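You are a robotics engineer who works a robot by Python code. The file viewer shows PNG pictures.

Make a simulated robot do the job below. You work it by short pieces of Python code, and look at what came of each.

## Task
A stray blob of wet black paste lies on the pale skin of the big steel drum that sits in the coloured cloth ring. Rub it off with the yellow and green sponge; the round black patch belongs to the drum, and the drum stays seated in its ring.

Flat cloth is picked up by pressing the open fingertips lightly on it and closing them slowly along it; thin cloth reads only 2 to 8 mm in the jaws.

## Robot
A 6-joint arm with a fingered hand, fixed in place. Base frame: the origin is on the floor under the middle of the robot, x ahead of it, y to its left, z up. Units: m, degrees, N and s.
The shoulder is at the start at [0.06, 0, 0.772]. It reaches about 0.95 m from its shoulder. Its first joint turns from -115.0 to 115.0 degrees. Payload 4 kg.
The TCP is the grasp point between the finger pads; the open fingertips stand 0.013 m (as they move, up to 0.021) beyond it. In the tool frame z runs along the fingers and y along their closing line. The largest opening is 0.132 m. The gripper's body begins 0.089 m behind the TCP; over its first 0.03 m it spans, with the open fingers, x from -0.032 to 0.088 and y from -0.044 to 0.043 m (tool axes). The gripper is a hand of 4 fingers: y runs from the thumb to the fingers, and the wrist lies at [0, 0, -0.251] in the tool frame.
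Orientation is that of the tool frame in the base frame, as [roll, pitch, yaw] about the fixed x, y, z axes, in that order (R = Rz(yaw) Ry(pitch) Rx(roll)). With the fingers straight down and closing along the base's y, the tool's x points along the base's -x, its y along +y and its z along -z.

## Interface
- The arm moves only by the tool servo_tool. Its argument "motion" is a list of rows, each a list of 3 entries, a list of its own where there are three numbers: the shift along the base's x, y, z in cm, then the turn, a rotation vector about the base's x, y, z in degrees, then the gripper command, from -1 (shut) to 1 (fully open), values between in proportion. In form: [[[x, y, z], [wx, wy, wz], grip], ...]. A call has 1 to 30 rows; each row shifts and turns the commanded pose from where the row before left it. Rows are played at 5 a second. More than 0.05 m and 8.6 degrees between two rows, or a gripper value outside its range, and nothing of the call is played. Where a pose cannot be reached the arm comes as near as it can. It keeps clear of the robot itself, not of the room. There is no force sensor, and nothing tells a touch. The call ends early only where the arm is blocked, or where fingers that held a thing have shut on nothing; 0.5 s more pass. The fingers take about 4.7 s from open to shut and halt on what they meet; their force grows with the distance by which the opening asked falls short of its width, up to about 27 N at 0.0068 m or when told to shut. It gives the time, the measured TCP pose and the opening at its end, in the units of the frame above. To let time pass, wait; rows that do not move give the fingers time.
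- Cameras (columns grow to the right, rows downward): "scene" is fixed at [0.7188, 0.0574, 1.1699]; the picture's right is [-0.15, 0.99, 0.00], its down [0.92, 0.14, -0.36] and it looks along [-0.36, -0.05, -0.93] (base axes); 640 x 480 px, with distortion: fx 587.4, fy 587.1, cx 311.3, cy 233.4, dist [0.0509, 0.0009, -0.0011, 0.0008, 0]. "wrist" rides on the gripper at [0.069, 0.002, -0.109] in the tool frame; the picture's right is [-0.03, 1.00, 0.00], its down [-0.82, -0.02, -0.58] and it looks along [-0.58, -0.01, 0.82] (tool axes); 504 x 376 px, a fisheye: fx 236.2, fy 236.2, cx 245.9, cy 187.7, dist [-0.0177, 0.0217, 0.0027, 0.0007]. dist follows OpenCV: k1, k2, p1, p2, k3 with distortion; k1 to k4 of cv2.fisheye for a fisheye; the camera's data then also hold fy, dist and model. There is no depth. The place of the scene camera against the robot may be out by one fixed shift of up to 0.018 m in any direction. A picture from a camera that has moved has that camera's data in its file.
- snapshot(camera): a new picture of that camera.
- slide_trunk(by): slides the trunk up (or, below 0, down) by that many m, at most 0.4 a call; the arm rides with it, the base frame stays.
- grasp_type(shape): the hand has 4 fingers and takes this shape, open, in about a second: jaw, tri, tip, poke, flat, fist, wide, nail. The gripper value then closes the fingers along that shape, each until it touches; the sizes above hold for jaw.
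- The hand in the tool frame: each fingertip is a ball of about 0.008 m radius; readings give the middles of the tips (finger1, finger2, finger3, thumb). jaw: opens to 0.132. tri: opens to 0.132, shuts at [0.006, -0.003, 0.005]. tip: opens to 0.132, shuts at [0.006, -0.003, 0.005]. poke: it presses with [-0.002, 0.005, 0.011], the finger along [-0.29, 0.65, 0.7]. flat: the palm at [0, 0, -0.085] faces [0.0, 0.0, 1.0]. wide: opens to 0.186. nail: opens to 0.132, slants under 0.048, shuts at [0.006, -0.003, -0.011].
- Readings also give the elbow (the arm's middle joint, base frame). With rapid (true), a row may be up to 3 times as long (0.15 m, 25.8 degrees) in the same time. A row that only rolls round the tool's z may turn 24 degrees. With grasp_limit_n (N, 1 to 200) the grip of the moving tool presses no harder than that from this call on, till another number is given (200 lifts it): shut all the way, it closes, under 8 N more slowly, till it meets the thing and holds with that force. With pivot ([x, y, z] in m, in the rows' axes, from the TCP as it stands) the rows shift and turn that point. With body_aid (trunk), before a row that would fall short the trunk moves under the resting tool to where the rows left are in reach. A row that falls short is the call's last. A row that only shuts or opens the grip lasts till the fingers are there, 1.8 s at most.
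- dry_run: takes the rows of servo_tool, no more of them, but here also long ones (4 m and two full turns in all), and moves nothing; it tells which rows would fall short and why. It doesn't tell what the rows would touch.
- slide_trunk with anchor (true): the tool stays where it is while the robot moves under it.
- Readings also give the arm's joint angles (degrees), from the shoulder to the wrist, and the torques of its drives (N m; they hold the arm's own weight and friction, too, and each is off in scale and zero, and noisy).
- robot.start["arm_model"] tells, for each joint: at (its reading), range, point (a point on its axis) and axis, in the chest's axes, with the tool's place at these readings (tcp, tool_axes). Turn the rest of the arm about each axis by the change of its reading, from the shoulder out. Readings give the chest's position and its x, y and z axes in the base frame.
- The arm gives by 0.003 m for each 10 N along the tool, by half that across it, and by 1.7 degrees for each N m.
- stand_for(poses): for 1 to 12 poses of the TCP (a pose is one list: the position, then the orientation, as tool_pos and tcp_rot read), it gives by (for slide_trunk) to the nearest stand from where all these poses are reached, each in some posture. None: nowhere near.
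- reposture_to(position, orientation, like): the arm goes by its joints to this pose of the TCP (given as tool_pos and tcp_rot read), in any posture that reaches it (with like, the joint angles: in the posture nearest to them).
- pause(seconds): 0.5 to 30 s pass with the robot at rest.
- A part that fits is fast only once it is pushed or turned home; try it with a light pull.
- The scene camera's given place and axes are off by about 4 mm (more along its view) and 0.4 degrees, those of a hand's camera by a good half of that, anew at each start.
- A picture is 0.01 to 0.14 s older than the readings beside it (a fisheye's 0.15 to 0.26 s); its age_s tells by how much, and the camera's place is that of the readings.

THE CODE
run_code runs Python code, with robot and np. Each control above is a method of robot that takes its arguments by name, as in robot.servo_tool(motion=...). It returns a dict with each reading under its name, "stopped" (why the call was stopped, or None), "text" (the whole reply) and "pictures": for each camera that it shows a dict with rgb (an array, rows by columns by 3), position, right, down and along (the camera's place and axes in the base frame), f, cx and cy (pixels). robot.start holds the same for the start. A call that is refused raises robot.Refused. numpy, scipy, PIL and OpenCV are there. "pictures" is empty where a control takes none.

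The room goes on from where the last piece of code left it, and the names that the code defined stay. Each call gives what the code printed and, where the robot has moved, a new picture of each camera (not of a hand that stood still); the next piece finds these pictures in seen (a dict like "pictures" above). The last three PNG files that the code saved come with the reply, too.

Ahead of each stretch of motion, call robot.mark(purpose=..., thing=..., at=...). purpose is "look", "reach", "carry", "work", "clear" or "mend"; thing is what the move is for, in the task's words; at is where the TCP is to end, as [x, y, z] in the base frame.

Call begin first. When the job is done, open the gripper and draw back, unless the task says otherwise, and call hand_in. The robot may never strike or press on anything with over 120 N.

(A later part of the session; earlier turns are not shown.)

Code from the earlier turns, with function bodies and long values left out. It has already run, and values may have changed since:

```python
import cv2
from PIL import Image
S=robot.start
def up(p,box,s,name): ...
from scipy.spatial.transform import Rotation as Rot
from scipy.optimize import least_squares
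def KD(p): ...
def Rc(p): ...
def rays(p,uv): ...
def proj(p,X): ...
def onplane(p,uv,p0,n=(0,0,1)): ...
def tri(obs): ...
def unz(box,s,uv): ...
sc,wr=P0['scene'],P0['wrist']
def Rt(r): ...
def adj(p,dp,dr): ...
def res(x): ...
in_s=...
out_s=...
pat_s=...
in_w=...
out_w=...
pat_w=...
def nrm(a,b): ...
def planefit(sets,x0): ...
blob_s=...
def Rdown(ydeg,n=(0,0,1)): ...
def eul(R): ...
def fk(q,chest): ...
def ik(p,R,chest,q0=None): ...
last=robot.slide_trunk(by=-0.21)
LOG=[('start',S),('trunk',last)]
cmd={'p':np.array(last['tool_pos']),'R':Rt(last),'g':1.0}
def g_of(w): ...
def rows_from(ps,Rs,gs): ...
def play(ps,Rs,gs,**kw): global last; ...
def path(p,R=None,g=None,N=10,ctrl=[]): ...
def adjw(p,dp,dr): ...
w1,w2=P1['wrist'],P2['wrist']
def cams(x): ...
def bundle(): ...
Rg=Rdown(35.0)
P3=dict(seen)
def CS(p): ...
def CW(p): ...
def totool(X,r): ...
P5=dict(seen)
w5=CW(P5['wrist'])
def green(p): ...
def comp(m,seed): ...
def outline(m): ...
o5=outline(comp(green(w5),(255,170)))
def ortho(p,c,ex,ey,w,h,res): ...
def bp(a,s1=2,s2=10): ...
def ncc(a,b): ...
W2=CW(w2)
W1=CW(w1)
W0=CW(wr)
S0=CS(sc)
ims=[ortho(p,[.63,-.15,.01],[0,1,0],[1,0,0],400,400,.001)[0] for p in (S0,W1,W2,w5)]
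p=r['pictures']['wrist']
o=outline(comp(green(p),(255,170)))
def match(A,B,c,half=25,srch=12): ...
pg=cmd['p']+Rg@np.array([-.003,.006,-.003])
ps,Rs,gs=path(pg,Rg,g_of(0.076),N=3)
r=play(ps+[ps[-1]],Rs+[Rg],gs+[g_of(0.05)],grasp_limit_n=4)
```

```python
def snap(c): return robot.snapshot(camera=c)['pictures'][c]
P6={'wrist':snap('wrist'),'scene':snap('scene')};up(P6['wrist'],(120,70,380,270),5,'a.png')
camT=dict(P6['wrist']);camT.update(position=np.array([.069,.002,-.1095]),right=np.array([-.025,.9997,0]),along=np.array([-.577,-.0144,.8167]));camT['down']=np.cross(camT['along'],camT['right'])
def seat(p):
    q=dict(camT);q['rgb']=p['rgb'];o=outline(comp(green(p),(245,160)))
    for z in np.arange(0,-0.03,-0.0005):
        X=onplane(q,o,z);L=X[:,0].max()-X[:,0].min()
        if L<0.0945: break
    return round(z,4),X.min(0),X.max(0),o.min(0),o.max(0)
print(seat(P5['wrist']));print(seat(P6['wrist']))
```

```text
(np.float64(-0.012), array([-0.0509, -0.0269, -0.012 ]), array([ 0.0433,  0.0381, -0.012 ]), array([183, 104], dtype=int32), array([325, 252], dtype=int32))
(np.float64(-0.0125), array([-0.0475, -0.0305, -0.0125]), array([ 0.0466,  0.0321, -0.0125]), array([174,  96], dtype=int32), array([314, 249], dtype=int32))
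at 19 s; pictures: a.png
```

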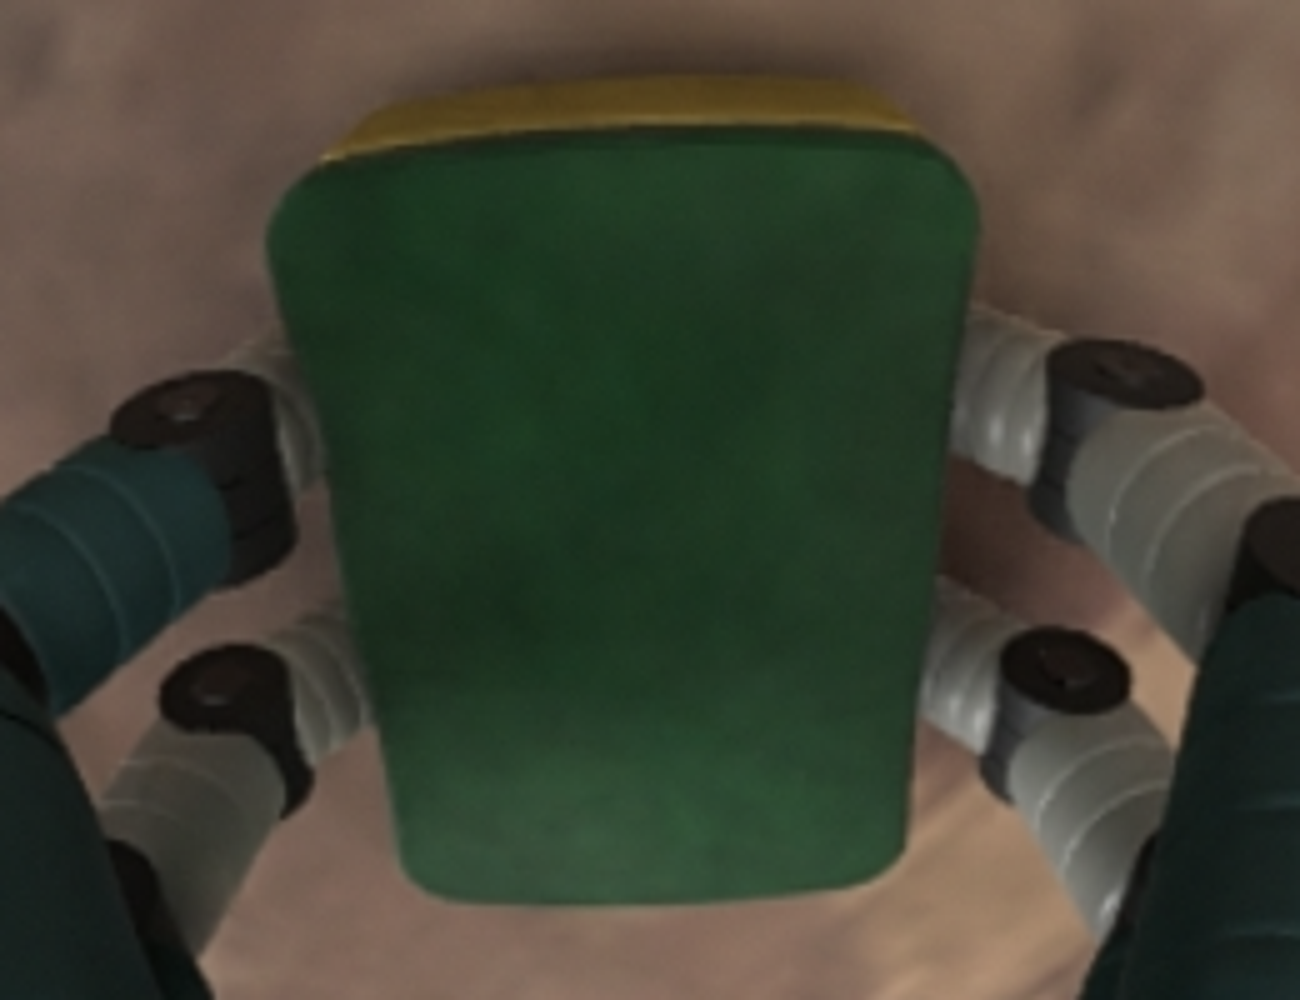

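```python
def matmask(p):
    a=cv2.GaussianBlur(p['rgb'].astype(np.float32),(0,0),1);R,G,B=a[...,0],a[...,1],a[...,2]
    m=(R>G*1.1)&(R<G*1.45)&(G>B*1.03)&(G<B*1.4)&(R>70)
    m=cv2.morphologyEx(m.astype(np.uint8),cv2.MORPH_CLOSE,np.ones((3,3)))
    m=cv2.erode(m,np.ones((7,7)),borderValue=0);return m
ZM=0.0035;cM=[.66,-.17,ZM];NW,NH=300,170;RES=.0015
def orth(p,m=None):
    im,uv=ortho(p,cM,[0,1,0],[1,0,0],NW,NH,RES)
    mm=cv2.remap(m,uv[...,0],uv[...,1],cv2.INTER_NEAREST) if m is not None else None
    return np.log(im.astype(np.float32)+5),mm
def nb(L,m):
    m=m.astype(np.float32)[...,None].repeat(3,2)
    def g(s): return cv2.GaussianBlur(L*m,(0,0),s)/(cv2.GaussianBlur(m,(0,0),s)+1e-4)
    return g(1.5)-g(6)
def refine(p,ref):
    Lr,mr=orth(ref,matmask(ref));_,mp=orth(p,matmask(p));m=cv2.erode(mr&mp,np.ones((7,7)))>0
    A=nb(Lr,m)[m]
    def r(x):
        L,_=orth(adj(p,x[:3]*.001,x[3:]*.2));return np.r_[(nb(L,m)[m]-A).ravel()/0.01,x*1.0]
    def J(x): return np.array([(r(x+e*.5)-r(x-e*.5)) for e in np.eye(6)]).T
    s=least_squares(r,np.zeros(6),jac=J,loss='soft_l1',max_nfev=30)
    q=adj(p,s.x[:3]*.001,s.x[3:]*.2);print(s.x*[1,1,1,.2,.2,.2],m.sum(),ncc(nb(orth(q)[0],m)[m],A),q['position']);return q
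W1r=refine(W1,S0);W2r=refine(W2,S0);w5r=refine(w5,S0);w6r=refine(CW(P6['wrist']),S0)
for p in (S0,W1r,W2r,w5r,w6r):
    out=[]
    for z in (0.031,0.034,0.037,0.04):
        im,_=ortho(p,[.626,-.162,z],Rg[:,0],Rg[:,1],700,500,.0002)
        a=im.astype(float);d=cv2.GaussianBlur(a[...,1]-a[...,0],(0,0),2)
        hi=np.median(d[200:300,250:450]);lo=np.median(d[:,-40:]);m=comp(d>(hi+lo)/2,(350,250))
        ys=np.where(m[:,500:530].mean(1)>.5)[0];xs=np.where(m[230:290].mean(0)>.5)[0]
        out.append(np.round([(xs[0]-350)*.2,(ys[-1]-250)*.2,len(xs)*.2,len(ys)*.2],1).tolist())
    print(out)
```

```text
[-0.0819  0.0235  0.8337  0.0822  0.0298 -0.1538] 26131 0.9691076874732971 [ 0.3176 -0.2833  0.5087]
[-0.9447 -0.1037 -1.387   0.1461 -0.3233  0.1545] 23075 0.9641672968864441 [ 0.5857 -0.0998  0.2016]
[ 0.0471 -0.7874 -5.4049  0.266  -0.1125  0.0209] 15276 0.9454135298728943 [ 0.5878 -0.1022  0.1334]
[ 1.5662 -0.0528 -4.1974  0.3768 -0.2544 -0.0638] 14889 0.9504421353340149 [ 0.5934 -0.1016  0.1356]
[[-50.6, 31.6, 95.2, 65.2], [-50.0, 32.0, 94.8, 65.0], [-49.6, 32.6, 94.8, 64.8], [-49.0, 33.0, 94.4, 64.6]]
[[-50.0, 34.2, 95.2, 66.8], [-49.2, 32.0, 94.4, 66.4], [-48.4, 29.8, 93.6, 66.0], [-47.6, 27.6, 93.0, 65.6]]
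[[-52.6, 32.8, 97.4, 66.0], [-50.4, 32.2, 95.8, 64.8], [-48.2, 31.6, 94.0, 63.6], [-46.0, 31.2, 92.4, 62.6]]
[[-56.0, 40.0, 99.8, 67.6], [-52.4, 39.0, 97.0, 65.6], [-48.6, 38.0, 94.0, 63.8], [-45.0, 37.0, 91.2, 61.8]]
[[-58.8, 40.2, 103.2, 67.4], [-55.2, 39.2, 100.2, 65.4], [-51.6, 38.2, 97.2, 63.2], [-47.8, 37.2, 94.2, 61.2]]
at 19 s; pictures: none, as the robot has not moved
```

```python
g=planefit([[(S0,in_s),(W0,in_w)],[(S0,out_s),(W0,out_w)],[(S0,pat_s),(W0,pat_w)]],[.37,0,0,.5,.24,.08,.5,.24,.12,.5,.24,.05])
n=nrm(*g.x[1:3]);p0=np.array([.5,.24,g.x[0]]);print(g.x,n)
Bl=onplane(S0,blob_s,p0,n);Rw=Rdown(-18,n);L=(Bl-p0)@Rw;bc=p0+Rw@((L.min(0)+L.max(0))/2);print(bc,L.max(0)-L.min(0))
pgrip=cmd['p'].copy()
hov=bc+n*0.062
ps,Rs,gs=path(hov,Rw,None,N=30,ctrl=[pgrip+[0,0,.25],[.61,-.17,.54],hov+n*0.11+[0,-.03,0]])
# keep the hand level until the sponge is well off the mat
rv=Rot.from_matrix(Rw@Rg.T).as_rotvec();u=np.clip((np.arange(1,31)-4)/23,0,1);u=.5-.5*np.cos(np.pi*u)
Rs=[Rot.from_rotvec(rv*t).as_matrix()@Rg for t in u]
print(np.array(ps)[::2],np.linalg.norm(np.diff(ps,axis=0),axis=1).max())
print(robot.dry_run(motion=rows_from(ps,Rs,gs))['text'])
```

```text
[ 0.3686 -0.1371  0.1157  0.4986  0.2313  0.0832  0.4949  0.2326  0.1229
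  0.4871  0.2431  0.0507] [-0.135   0.1139  0.9843]
[0.563  0.2108 0.3806] [0.0536 0.0618 0.    ]
[[ 0.6331 -0.1615  0.0342]
 [ 0.6331 -0.1615  0.056 ]
 [ 0.6325 -0.1613  0.0984]
 [ 0.6307 -0.1594  0.1587]
 [ 0.6267 -0.1521  0.2315]
 [ 0.6196 -0.1342  0.3088]
 [ 0.6093 -0.1008  0.3812]
 [ 0.5962 -0.0505  0.4399]
 [ 0.5822  0.0124  0.4791]
 [ 0.5693  0.0786  0.4971]
 [ 0.5597  0.1371  0.4969]
 [ 0.5544  0.1799  0.4846]
 [ 0.5528  0.2045  0.4674]
 [ 0.5535  0.2149  0.4518]
 [ 0.5545  0.2177  0.4429]] 0.040438898083229376
every row is in reach
fingertips at the last pose, as now bent (base frame): [[0.592, 0.225, 0.44], [0.581, 0.19, 0.442], [0.519, 0.21, 0.431], [0.529, 0.245, 0.429]]
at 19 s; pictures: scene, wrist
```

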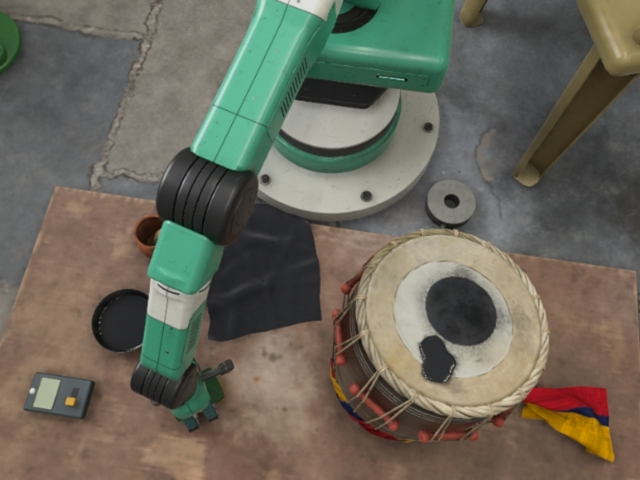

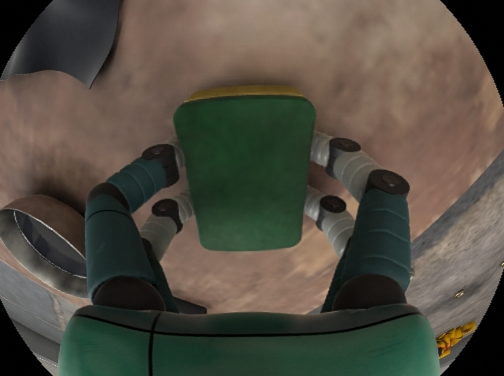

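```python
robot.mark(purpose="carry",thing="yellow and green sponge",at=[float(v) for v in hov])
r=play(ps,Rs,gs);print(r['text'])
```

```text
t: 25.1
tool_pos: [0.5541, 0.2179, 0.4421]
tcp_rot: [170.8, 3.8, 72.2]
opening: 0.0496
shape: jaw
fingertips: [[0.0183, 0.0337, 0.0057], [-0.0178, 0.0338, 0.0061], [-0.018, -0.0328, 0.0065], [0.0197, -0.0327, 0.0059]]
joint angles: [-28.2, 37.3, 0.0, 91.7, -12.6, 47.9, 53.9]
joint torques: [0.09, -18.32, -1.0, -5.76, -0.19, -0.23, 0.07]
elbow: [0.2965, 0.1281, 0.8487]
joints allow a turn about the tool's z of: [110.0, -220.0]
trunk travel left (down, up): [-0.269, 0.721]
chest position: [0.0002, 0.0003, 0.5627]
chest axes: [[1.0, 0.0, 0.0], [0.0, 1.0, 0.0], [0.0, 0.0, 1.0]]
at 25 s; pictures: scene, wrist
```

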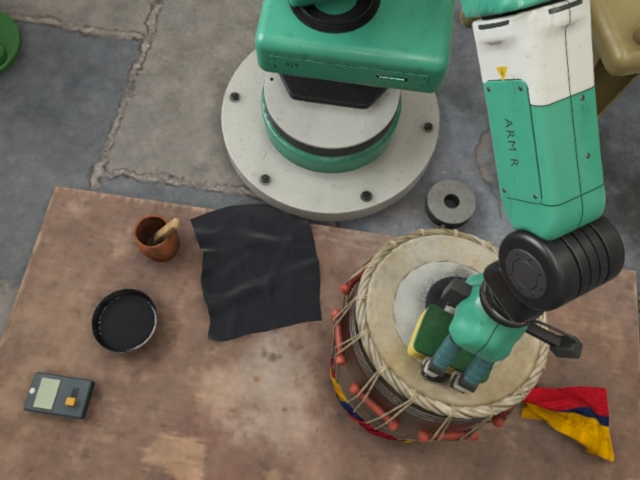

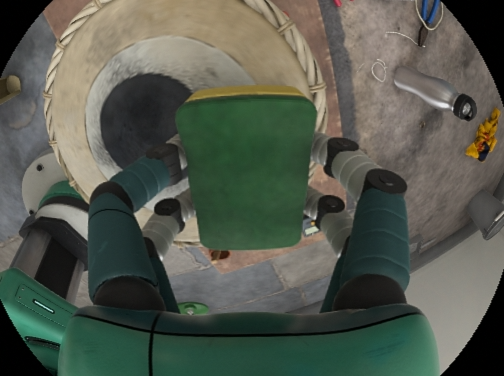

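```python
P7=dict(seen);rh=last
W7=CW(P7['wrist']);print(totool(P7['wrist']['position'],last),seat(P7['wrist']))
def circ(gx,i,N=90):
    n=nrm(*gx[1:3]);cx,cy,rad=gx[3+3*i:6+3*i];c=np.array([cx,cy,gx[0]-(n[0]*(cx-.5)+n[1]*(cy-.24))/n[2]]);R=Rdown(0,n);t=np.linspace(0,2*np.pi,N,endpoint=False)
    return c+rad*(np.outer(np.cos(t),R[:,0])+np.outer(np.sin(t),R[:,1]))
def over(p,box,s,Xs,name):
    im=Image.fromarray(p['rgb']).crop(box);im=np.array(im.resize((int(im.width*s),int(im.height*s)),Image.BICUBIC))
    for X in Xs:
        for u in (proj(p,X)-box[:2]+.5)*s-.5: cv2.circle(im,(int(round(u[0])),int(round(u[1]))),2,(255,0,0),-1)
    Image.fromarray(im).save(name)
over(W7,(30,0,350,260),4,[circ(g.x,i) for i in range(3)]+[Bl],'a.png')
T=np.array(last['tool_pos'])+np.array(last['fingertips'])@Rt(last).T
over(CS(P7['scene']),(385,260,545,420),7,[T],'b.png')
```

```text
[ 0.0695  0.0006 -0.1104] (np.float64(-0.0115), array([-0.0478, -0.0303, -0.0115]), array([ 0.0464,  0.0324, -0.0115]), array([175,  96], dtype=int32), array([315, 248], dtype=int32))
at 25 s; pictures: a.png, b.png
```

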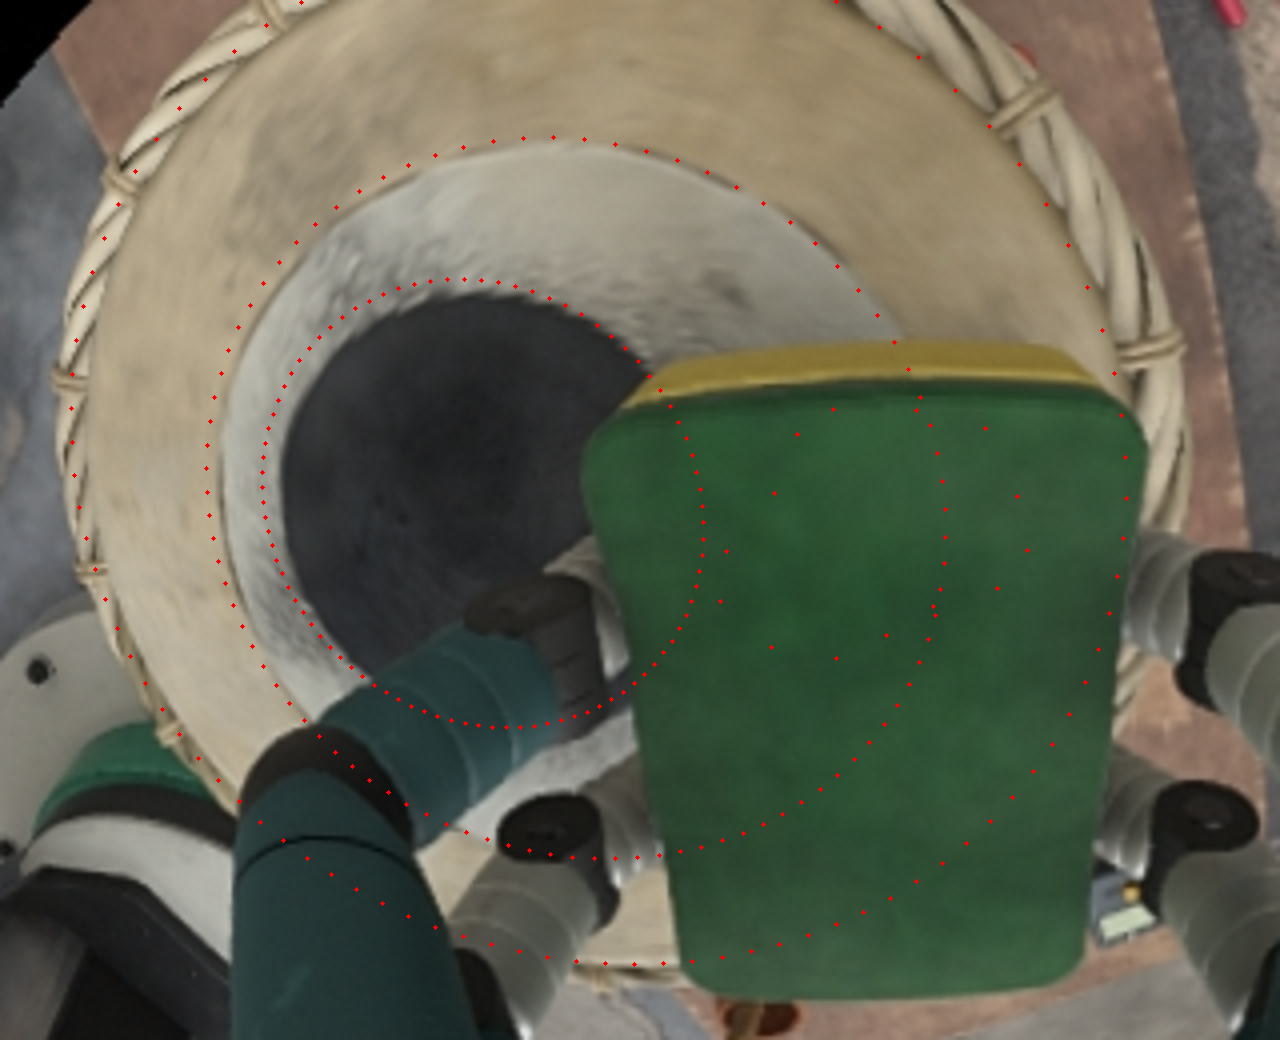

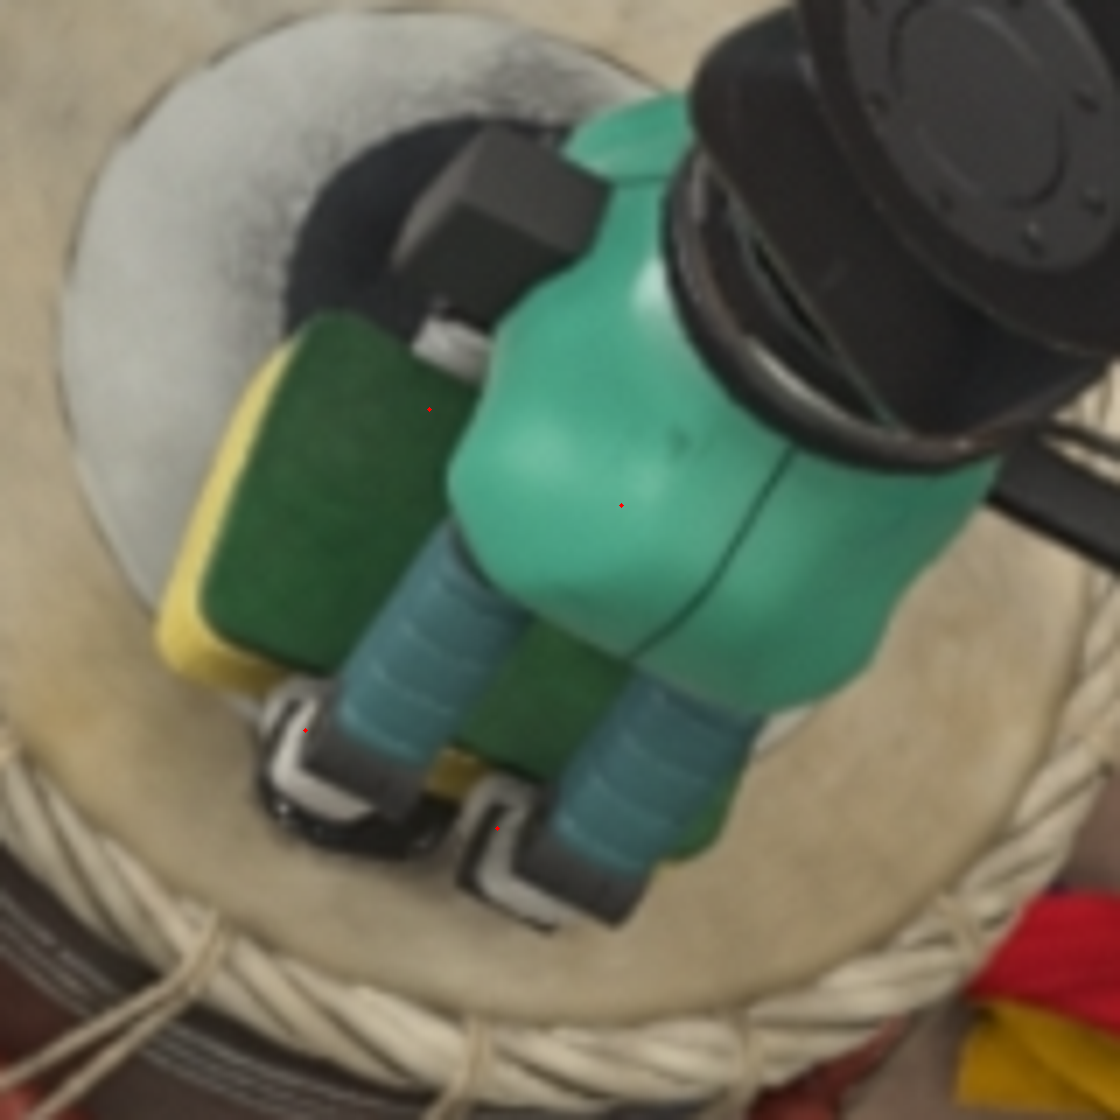

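```python
b7=(30,0)
in7=unz(b7,4,[(895,325),(840,258),(780,211),(720,175),(650,152),(570,143),(480,152),(400,183),(330,230),(270,300),(232,380),(221,470),(228,560),(252,640),(295,705),(455,829)])
out7=unz(b7,4,[(850,2),(930,57),(990,118),(1050,200),(1095,295),(1120,370),(325,2),(250,55),(180,130),(125,225),(97,320),(88,420),(100,530),(130,630),(175,715),(225,780),(600,962),(660,964)])
pat7=unz(b7,4,[(645,358),(600,322),(550,300),(490,293),(430,298),(370,321),(320,365),(290,425),(281,490),(289,560),(315,625),(355,670),(595,720),(625,700)])
def fitall():
    def r(x):
        s=adj(S0,x[12:15],x[15:18]);w=adj(W0,x[18:21],x[21:24])
        n=nrm(x[1],x[2]);p0=np.array([.5,.24,x[0]]);out=[]
        for i,L in enumerate([[(s,in_s,.0006),(w,in_w,.0012),(W7,in7,.0005)],[(s,out_s,.001),(w,out_w,.002),(W7,out7,.001)],[(s,pat_s,.0006),(w,pat_w,.0015),(W7,pat7,.0007)]]):
            cx,cy,rad=x[3+3*i:6+3*i];c=np.array([cx,cy,x[0]-(n[0]*(cx-.5)+n[1]*(cy-.24))/n[2]])
            for p,uv,sg in L: out+=list((np.linalg.norm(onplane(p,uv,p0,n)-c,axis=1)-rad)/sg)
        return np.r_[out,x[12:15]/.003,x[15:18]/.2,x[18:21]/.002,x[21:24]/.25]
    return least_squares(r,np.r_[g.x,np.zeros(12)],x_scale='jac')
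g2=fitall();print(g2.x,np.std(g2.fun),np.sqrt(np.diag(np.linalg.inv(g2.jac.T@g2.jac)))[:3])
n2=nrm(*g2.x[1:3]);p2=np.array([.5,.24,g2.x[0]]);S2=adj(S0,g2.x[12:15],g2.x[15:18])
Bl=onplane(S2,blob_s,p2+n2*.001,n2)-n2*.001;Rw2=Rdown(-18,n2);L=(Bl-p2)@Rw2;bc=p2+Rw2@((L.min(0)+L.max(0))/2)
print(n2,np.degrees(np.arccos(n@n2)),bc,totool(bc,last),(cmd['p']-bc)@n2)
over(W7,(30,0,350,260),4,[circ(g2.x,i) for i in range(3)]+[Bl],'a.png')
```

```text
[ 0.3681 -0.1401  0.1252  0.5005  0.2289  0.0835  0.4973  0.23    0.1225
  0.4889  0.2399  0.0505  0.0022 -0.0031 -0.0059  0.1025  0.1318 -0.0197
  0.0006 -0.0006  0.0012 -0.2079 -0.1471 -0.096 ] 1.1182056619890488 [0.0008 0.0035 0.0033]
[-0.1377  0.1231  0.9828] 0.5537217220248155 [0.5649 0.2077 0.3812] [-0.0024  0.0035  0.0625] 0.06205044178580064
at 25 s; pictures: a.png
```

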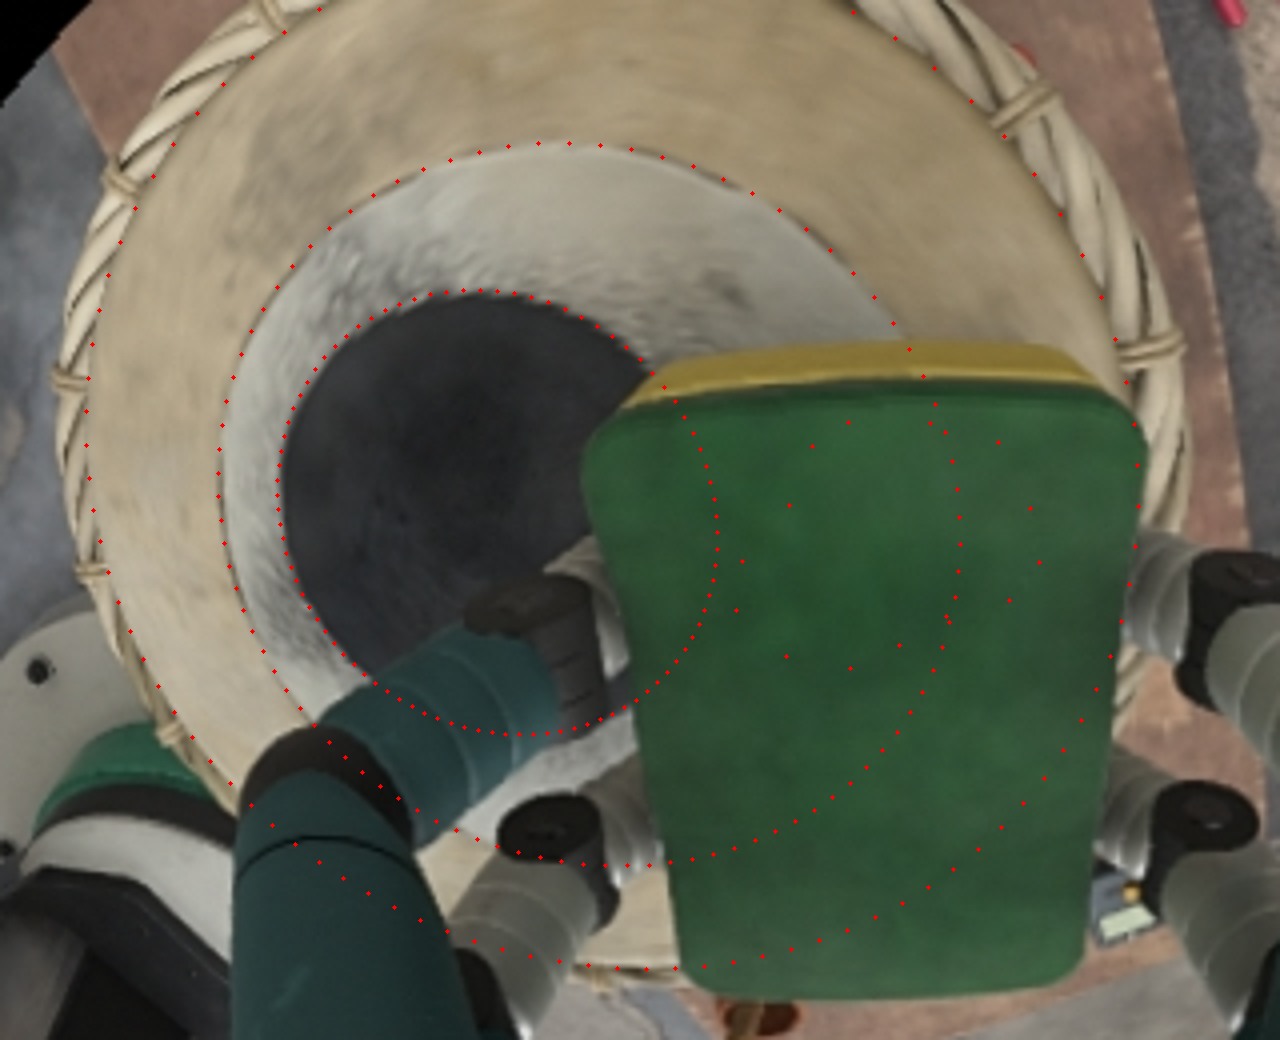

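```python
n=n2;Rw=Rw2
def at(x,y,h): return bc+Rw@np.array([x,y,-h])
tgt=at(0.018,0,0.019)
robot.mark(purpose="work",thing="blob of black paste",at=[float(v) for v in tgt])
r=play(*path(tgt,Rw,None,N=8,ctrl=[at(.018,0,.04)]));print(r['text'])
```

```text
t: 27.1
tool_pos: [0.5679, 0.2278, 0.3991]
tcp_rot: [170.1, 4.1, 72.0]
opening: 0.0494
shape: jaw
fingertips: [[0.0187, 0.0327, 0.0051], [-0.018, 0.033, 0.0042], [-0.0182, -0.0338, 0.0049], [0.0188, -0.0338, 0.0052]]
joint angles: [-28.6, 42.7, 0.0, 90.2, -14.4, 44.1, 56.3]
joint torques: [0.45, -18.24, -0.99, -4.59, -0.22, -0.25, 0.05]
elbow: [0.3164, 0.1394, 0.8216]
joints allow a turn about the tool's z of: [110.0, -230.0]
trunk travel left (down, up): [-0.269, 0.721]
chest position: [0.0001, 0.0003, 0.5627]
chest axes: [[1.0, 0.0, 0.0002], [0.0, 1.0, 0.0001], [-0.0002, -0.0001, 1.0]]
at 27 s; pictures: scene, wrist
```

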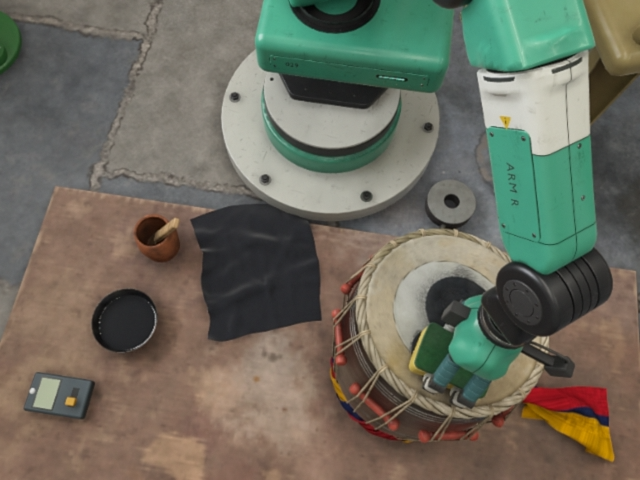

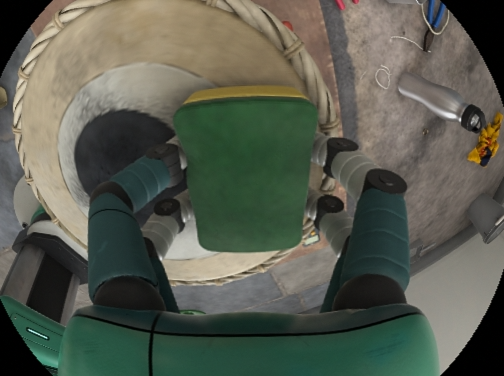

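```python
P8={'wrist':snap('wrist'),'scene':snap('scene')};r8=last
W8=CW(P8['wrist']);print(totool(P8['wrist']['position'],last),seat(P8['wrist']),(np.array(last['tool_pos'])-bc)@n)
over(W8,(10,0,350,300),4,[circ(g2.x,i) for i in range(3)]+[Bl],'a.png')
up(P8['scene'],(385,270,545,430),7,'b.png')
def force(r,r0):
    q=r['joint angles'];p,R,ax,pt=fk(q,np.array(r['chest position']));J=np.cross(ax,p-pt);d=np.array(r['joint torques'])-r0['joint torques']
    print('lever',J@n,'dtau',d)
force(last,rh)
```

```text
[ 0.0682  0.0003 -0.1102] (np.float64(-0.0125), array([-0.0485, -0.0311, -0.0125]), array([ 0.0458,  0.0328, -0.0125]), array([173,  98], dtype=int32), array([317, 250], dtype=int32)) 0.019607407787302824
lever [-0.0937 -0.5343  0.     -0.2313  0.     -0.0013 -0.    ] dtau [ 0.36  0.08  0.01  1.17 -0.03 -0.02 -0.02]
at 28 s; pictures: a.png, b.png
```

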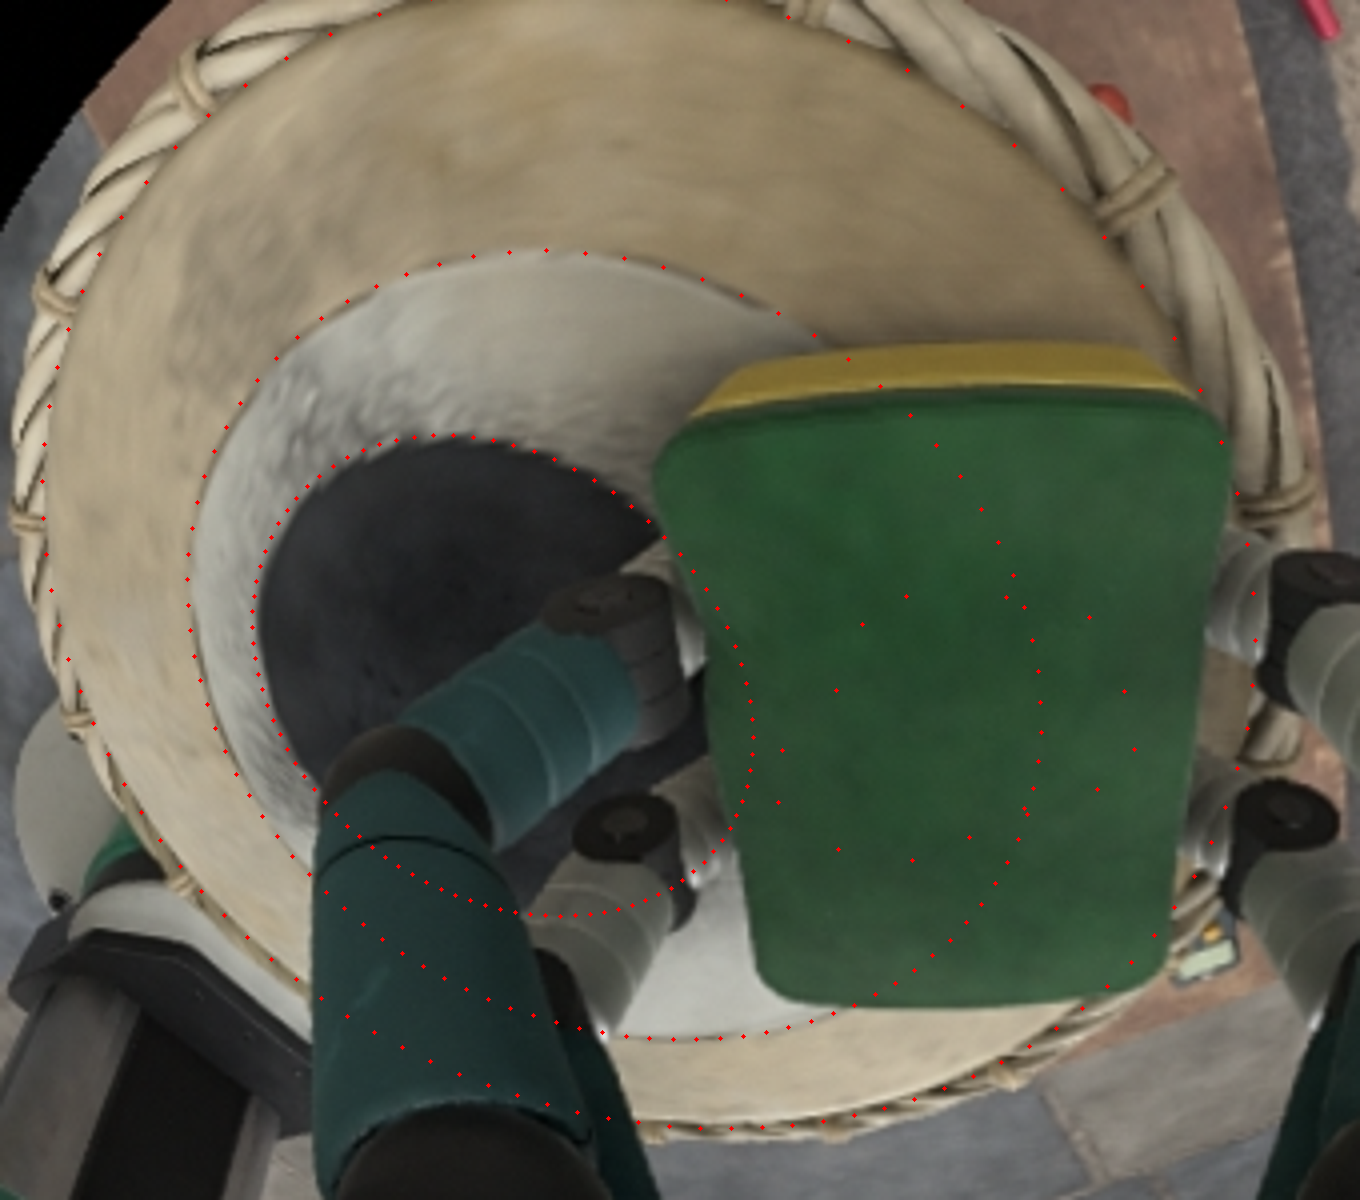

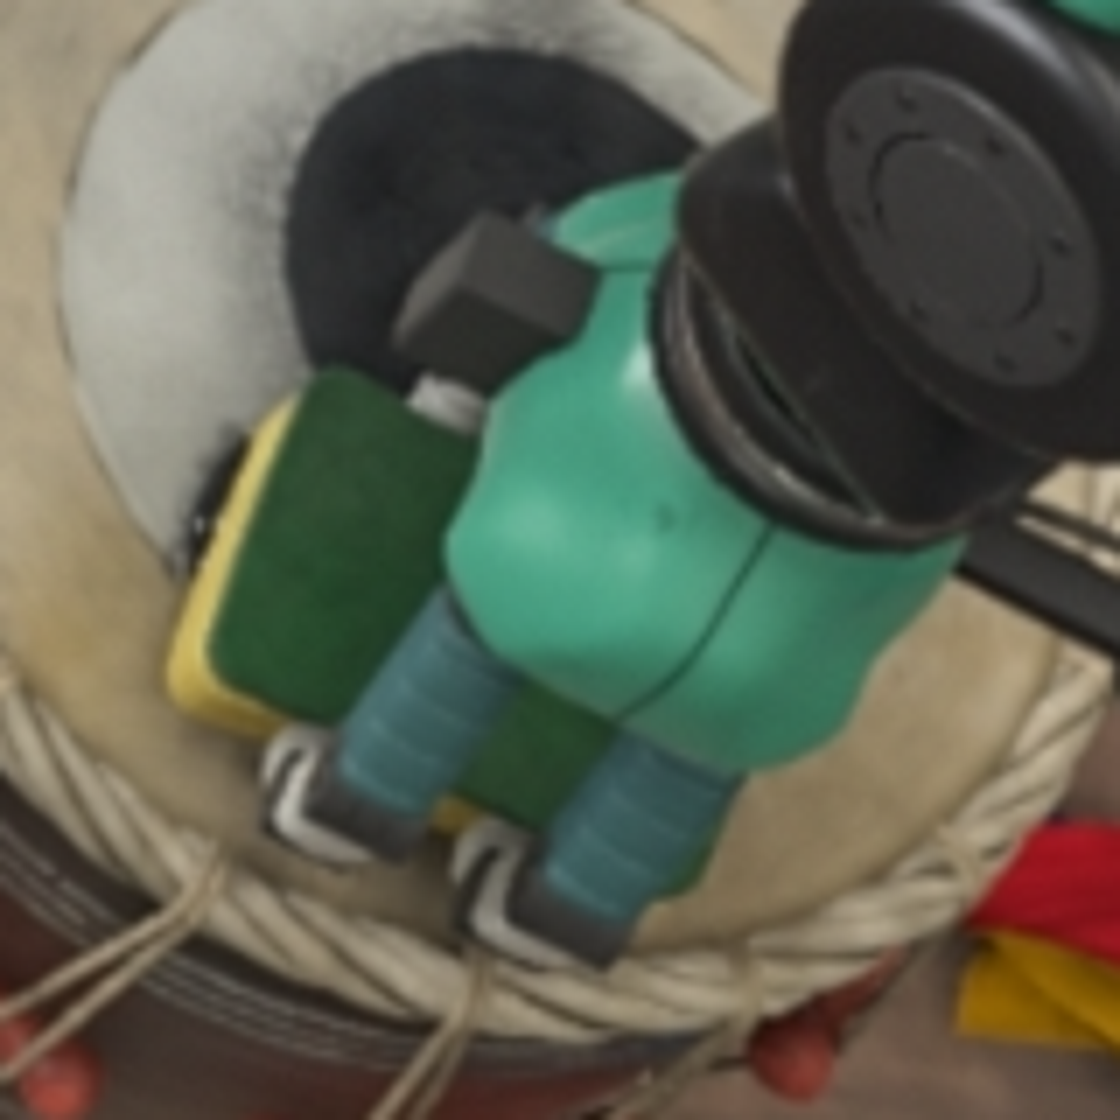

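```python
def rub(N,per,A,B,h,x0=0,y0=0):
    t=2*np.pi*np.arange(1,N+1)/per
    return [at(x0+A*np.cos(a),y0+B*np.sin(a),h) for a in t]
ps=rub(30,10,0.026,0.004,0.018)
robot.mark(purpose="work",thing="blob of black paste",at=[float(v) for v in ps[-1]])
r=play(ps,[Rw]*30,[cmd['g']]*30);print(r['text'])
def look():
    P={'wrist':snap('wrist'),'scene':snap('scene')}
    print(seat(P['wrist']),(np.array(last['tool_pos'])-bc)@Rw)
    over(CW(P['wrist']),(10,0,350,300),3,[circ(g2.x,i) for i in range(3)]+[Bl],'a.png')
    over(adj(CS(P['scene']),g2.x[12:15],g2.x[15:18]),(345,225,555,435),5,[circ(g2.x,i,30) for i in range(3)]+[Bl],'b.png');return P
P9=look()
```

```text
t: 34.4
tool_pos: [0.5702, 0.2346, 0.3973]
tcp_rot: [170.1, 4.1, 72.0]
opening: 0.0499
shape: jaw
fingertips: [[0.018, 0.0338, 0.0054], [-0.0184, 0.0355, 0.0052], [-0.0184, -0.0333, 0.0056], [0.019, -0.0331, 0.0065]]
joint angles: [-29.2, 43.6, 0.0, 88.5, -14.3, 44.9, 56.6]
joint torques: [0.39, -17.62, -1.06, -5.43, -0.09, -0.57, 0.03]
elbow: [0.3194, 0.1432, 0.8189]
joints allow a turn about the tool's z of: [110.0, -230.0]
trunk travel left (down, up): [-0.269, 0.721]
chest position: [0.0001, 0.0003, 0.5627]
chest axes: [[1.0, 0.0, 0.0003], [0.0, 1.0, 0.0001], [-0.0003, -0.0001, 1.0]]
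(np.float64(-0.0145), array([-0.0488, -0.0306, -0.0145]), array([ 0.0455,  0.0332, -0.0145]), array([173, 100], dtype=int32), array([317, 253], dtype=int32)) [ 0.0259 -0.0002 -0.0184]
at 35 s; pictures: scene, wrist, a.png, b.png
```

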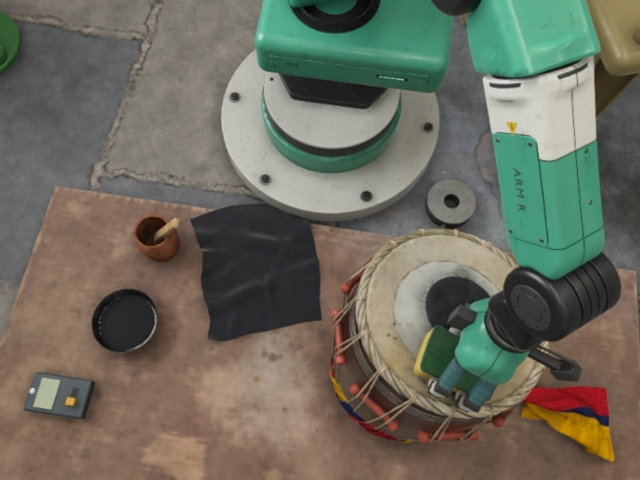

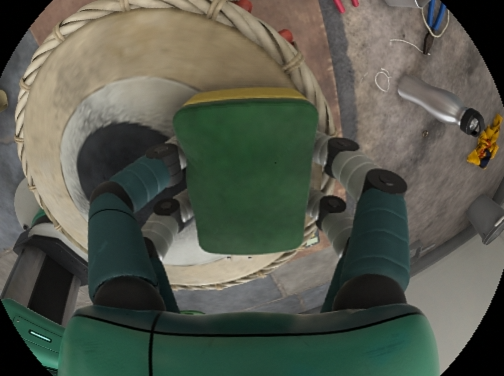

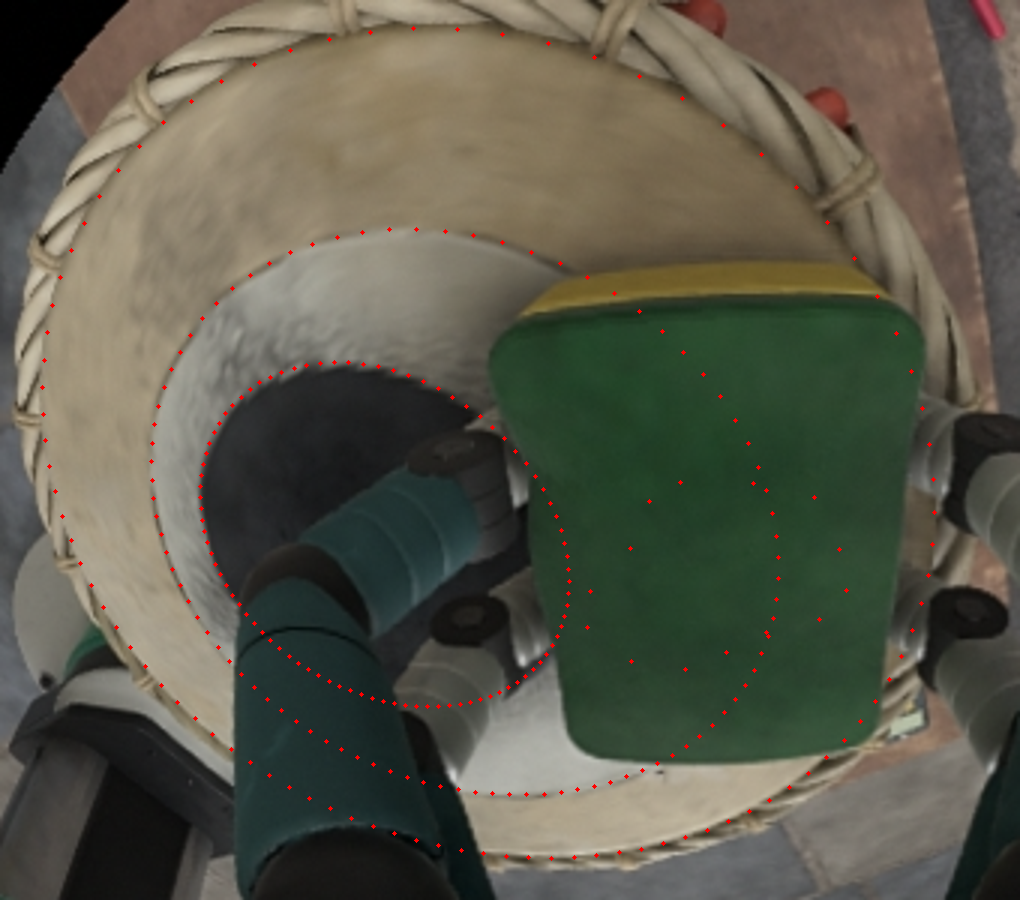

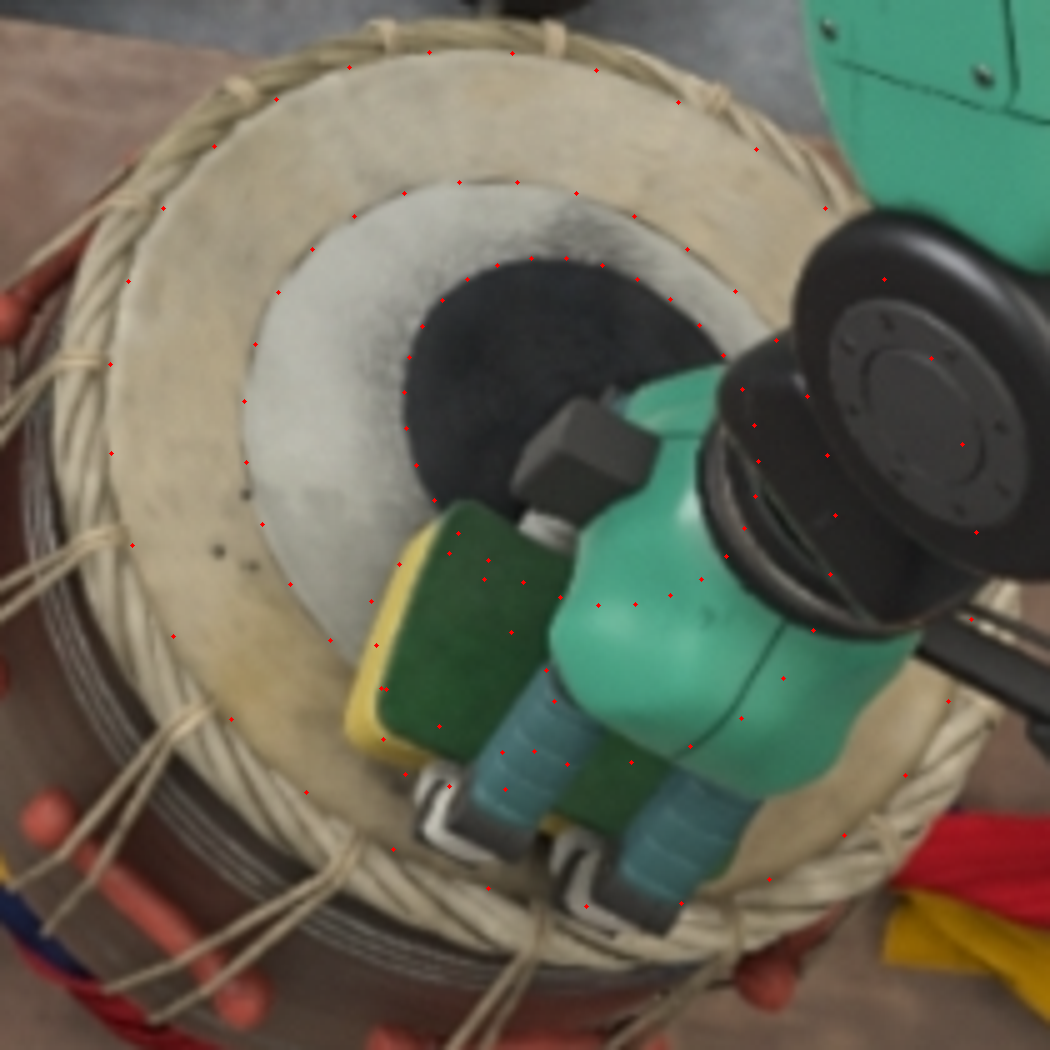

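```python
def CS2(p): return adj(CS(p),g2.x[12:15],g2.x[15:18])
def loc(X): return (np.array(X)-bc)@Rw
sp=onplane(CS2(P9['scene']),unz((345,225),5,[(245,494),(219,551),(251,566)]),bc,n);print(loc(sp))
cs=loc(circ(g2.x,1).mean(0));cp=loc(circ(g2.x,2).mean(0));print(cs,cp,loc(Bl).min(0),loc(Bl).max(0))
def avg(c,k=6):
    ps=[snap(c) for _ in range(k)];q=dict(ps[0]);q['rgb']=np.mean([p['rgb'] for p in ps],0).round().astype(np.uint8);return q
def skin(p): return ortho(p,at(cs[0],cs[1],0),Rw[:,0],Rw[:,1],700,700,.0004)[0]
Image.fromarray(np.hstack([skin(CS2(sc)),skin(CS2(avg('scene')))])).save('a.png')
up(avg('wrist'),(130,200,350,300),6,'b.png')
```

```text
[[-0.068  -0.0183  0.    ]
 [-0.0683 -0.0002  0.    ]
 [-0.0591 -0.0006  0.    ]]
[ 0.0013 -0.0722 -0.    ] [ 0.0083 -0.0834 -0.    ] [-0.0266 -0.0307 -0.    ] [0.0266 0.0307 0.    ]
at 35 s; pictures: a.png, b.png
```

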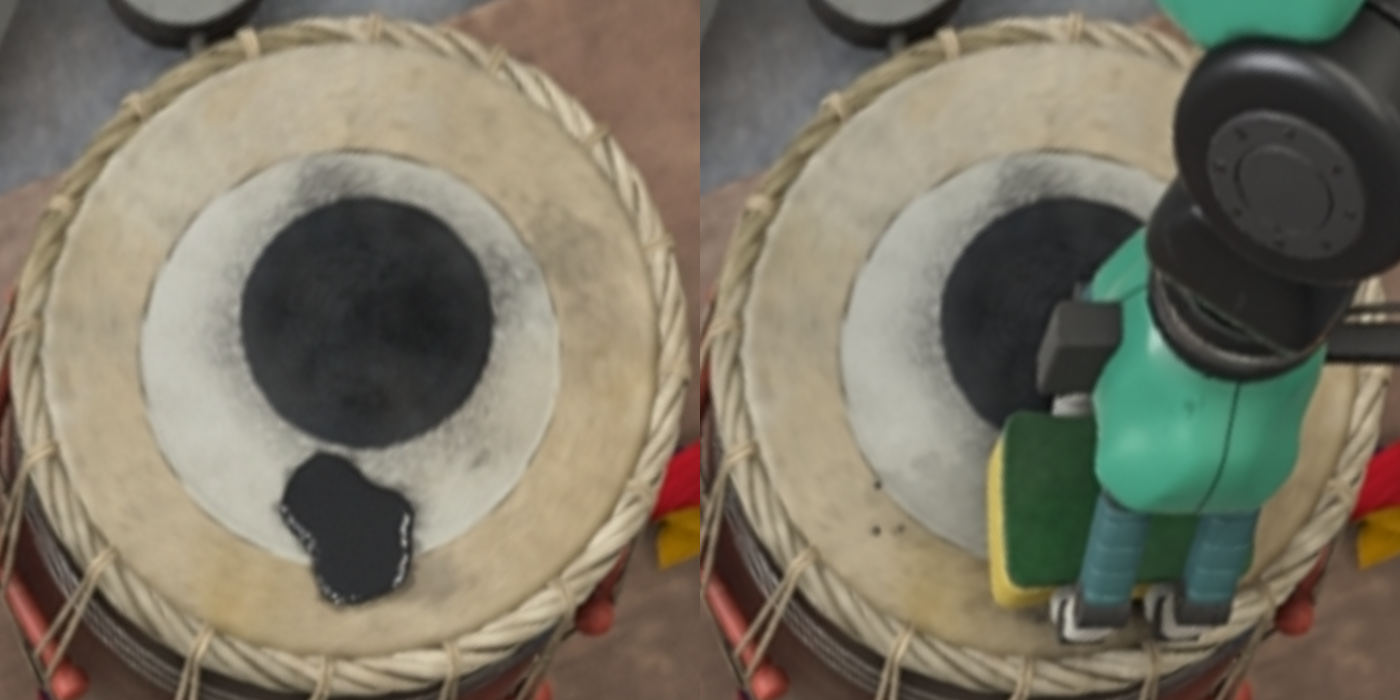

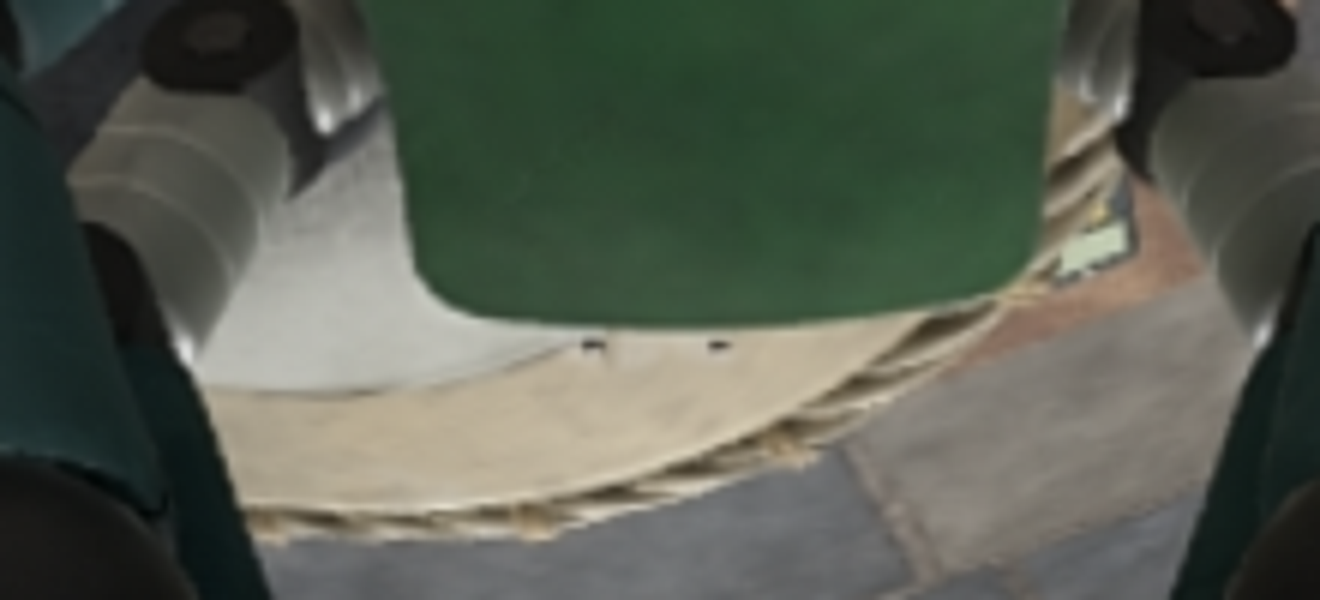

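```python
def arc(ang,rad=0.076,h=0.018):
    a=np.radians(ang);rot=42*(19-ang)/67
    return at(cs[0]+rad*np.sin(a),cs[1]+rad*np.cos(a),h),Rw@Rot.from_euler('z',rot,degrees=True).as_matrix()
def sweep(a0,legs):
    out=[]
    for a1,N in legs:
        out+=list(a0+(a1-a0)*(.5-.5*np.cos(np.pi*np.arange(1,N+1)/N)));a0=a1
    return out
A=[arc(a) for a in sweep(19,[(-48,10),(-20,5),(-48,5),(-20,5),(-48,5)])]
robot.mark(purpose="work",thing="blob of black paste",at=[float(v) for v in A[-1][0]])
r=play([a[0] for a in A],[a[1] for a in A],[cmd['g']]*len(A));print(r['text'])
P10=look()
```

```text
t: 41.1
tool_pos: [0.5234, 0.1648, 0.4007]
tcp_rot: [169.8, -3.3, 30.6]
opening: 0.0498
shape: jaw
fingertips: [[0.018, 0.0338, 0.0054], [-0.0184, 0.0355, 0.0052], [-0.0184, -0.0333, 0.0056], [0.019, -0.0331, 0.0065]]
joint angles: [-24.6, 35.4, 0.0, 106.1, -17.3, 35.5, 98.2]
joint torques: [0.69, -15.37, -1.25, -4.02, -0.06, 0.11, 0.06]
elbow: [0.2953, 0.1053, 0.8584]
joints allow a turn about the tool's z of: [70.0, -270.0]
trunk travel left (down, up): [-0.269, 0.721]
chest position: [0.0001, 0.0003, 0.5627]
chest axes: [[1.0, 0.0, 0.0001], [0.0, 1.0, 0.0001], [-0.0001, -0.0001, 1.0]]
(np.float64(-0.013), array([-0.049 , -0.0315, -0.013 ]), array([ 0.0452,  0.0329, -0.013 ]), array([172, 100], dtype=int32), array([318, 251], dtype=int32)) [-0.0549 -0.0233 -0.0196]
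at 41 s; pictures: scene, wrist, a.png, b.png
```

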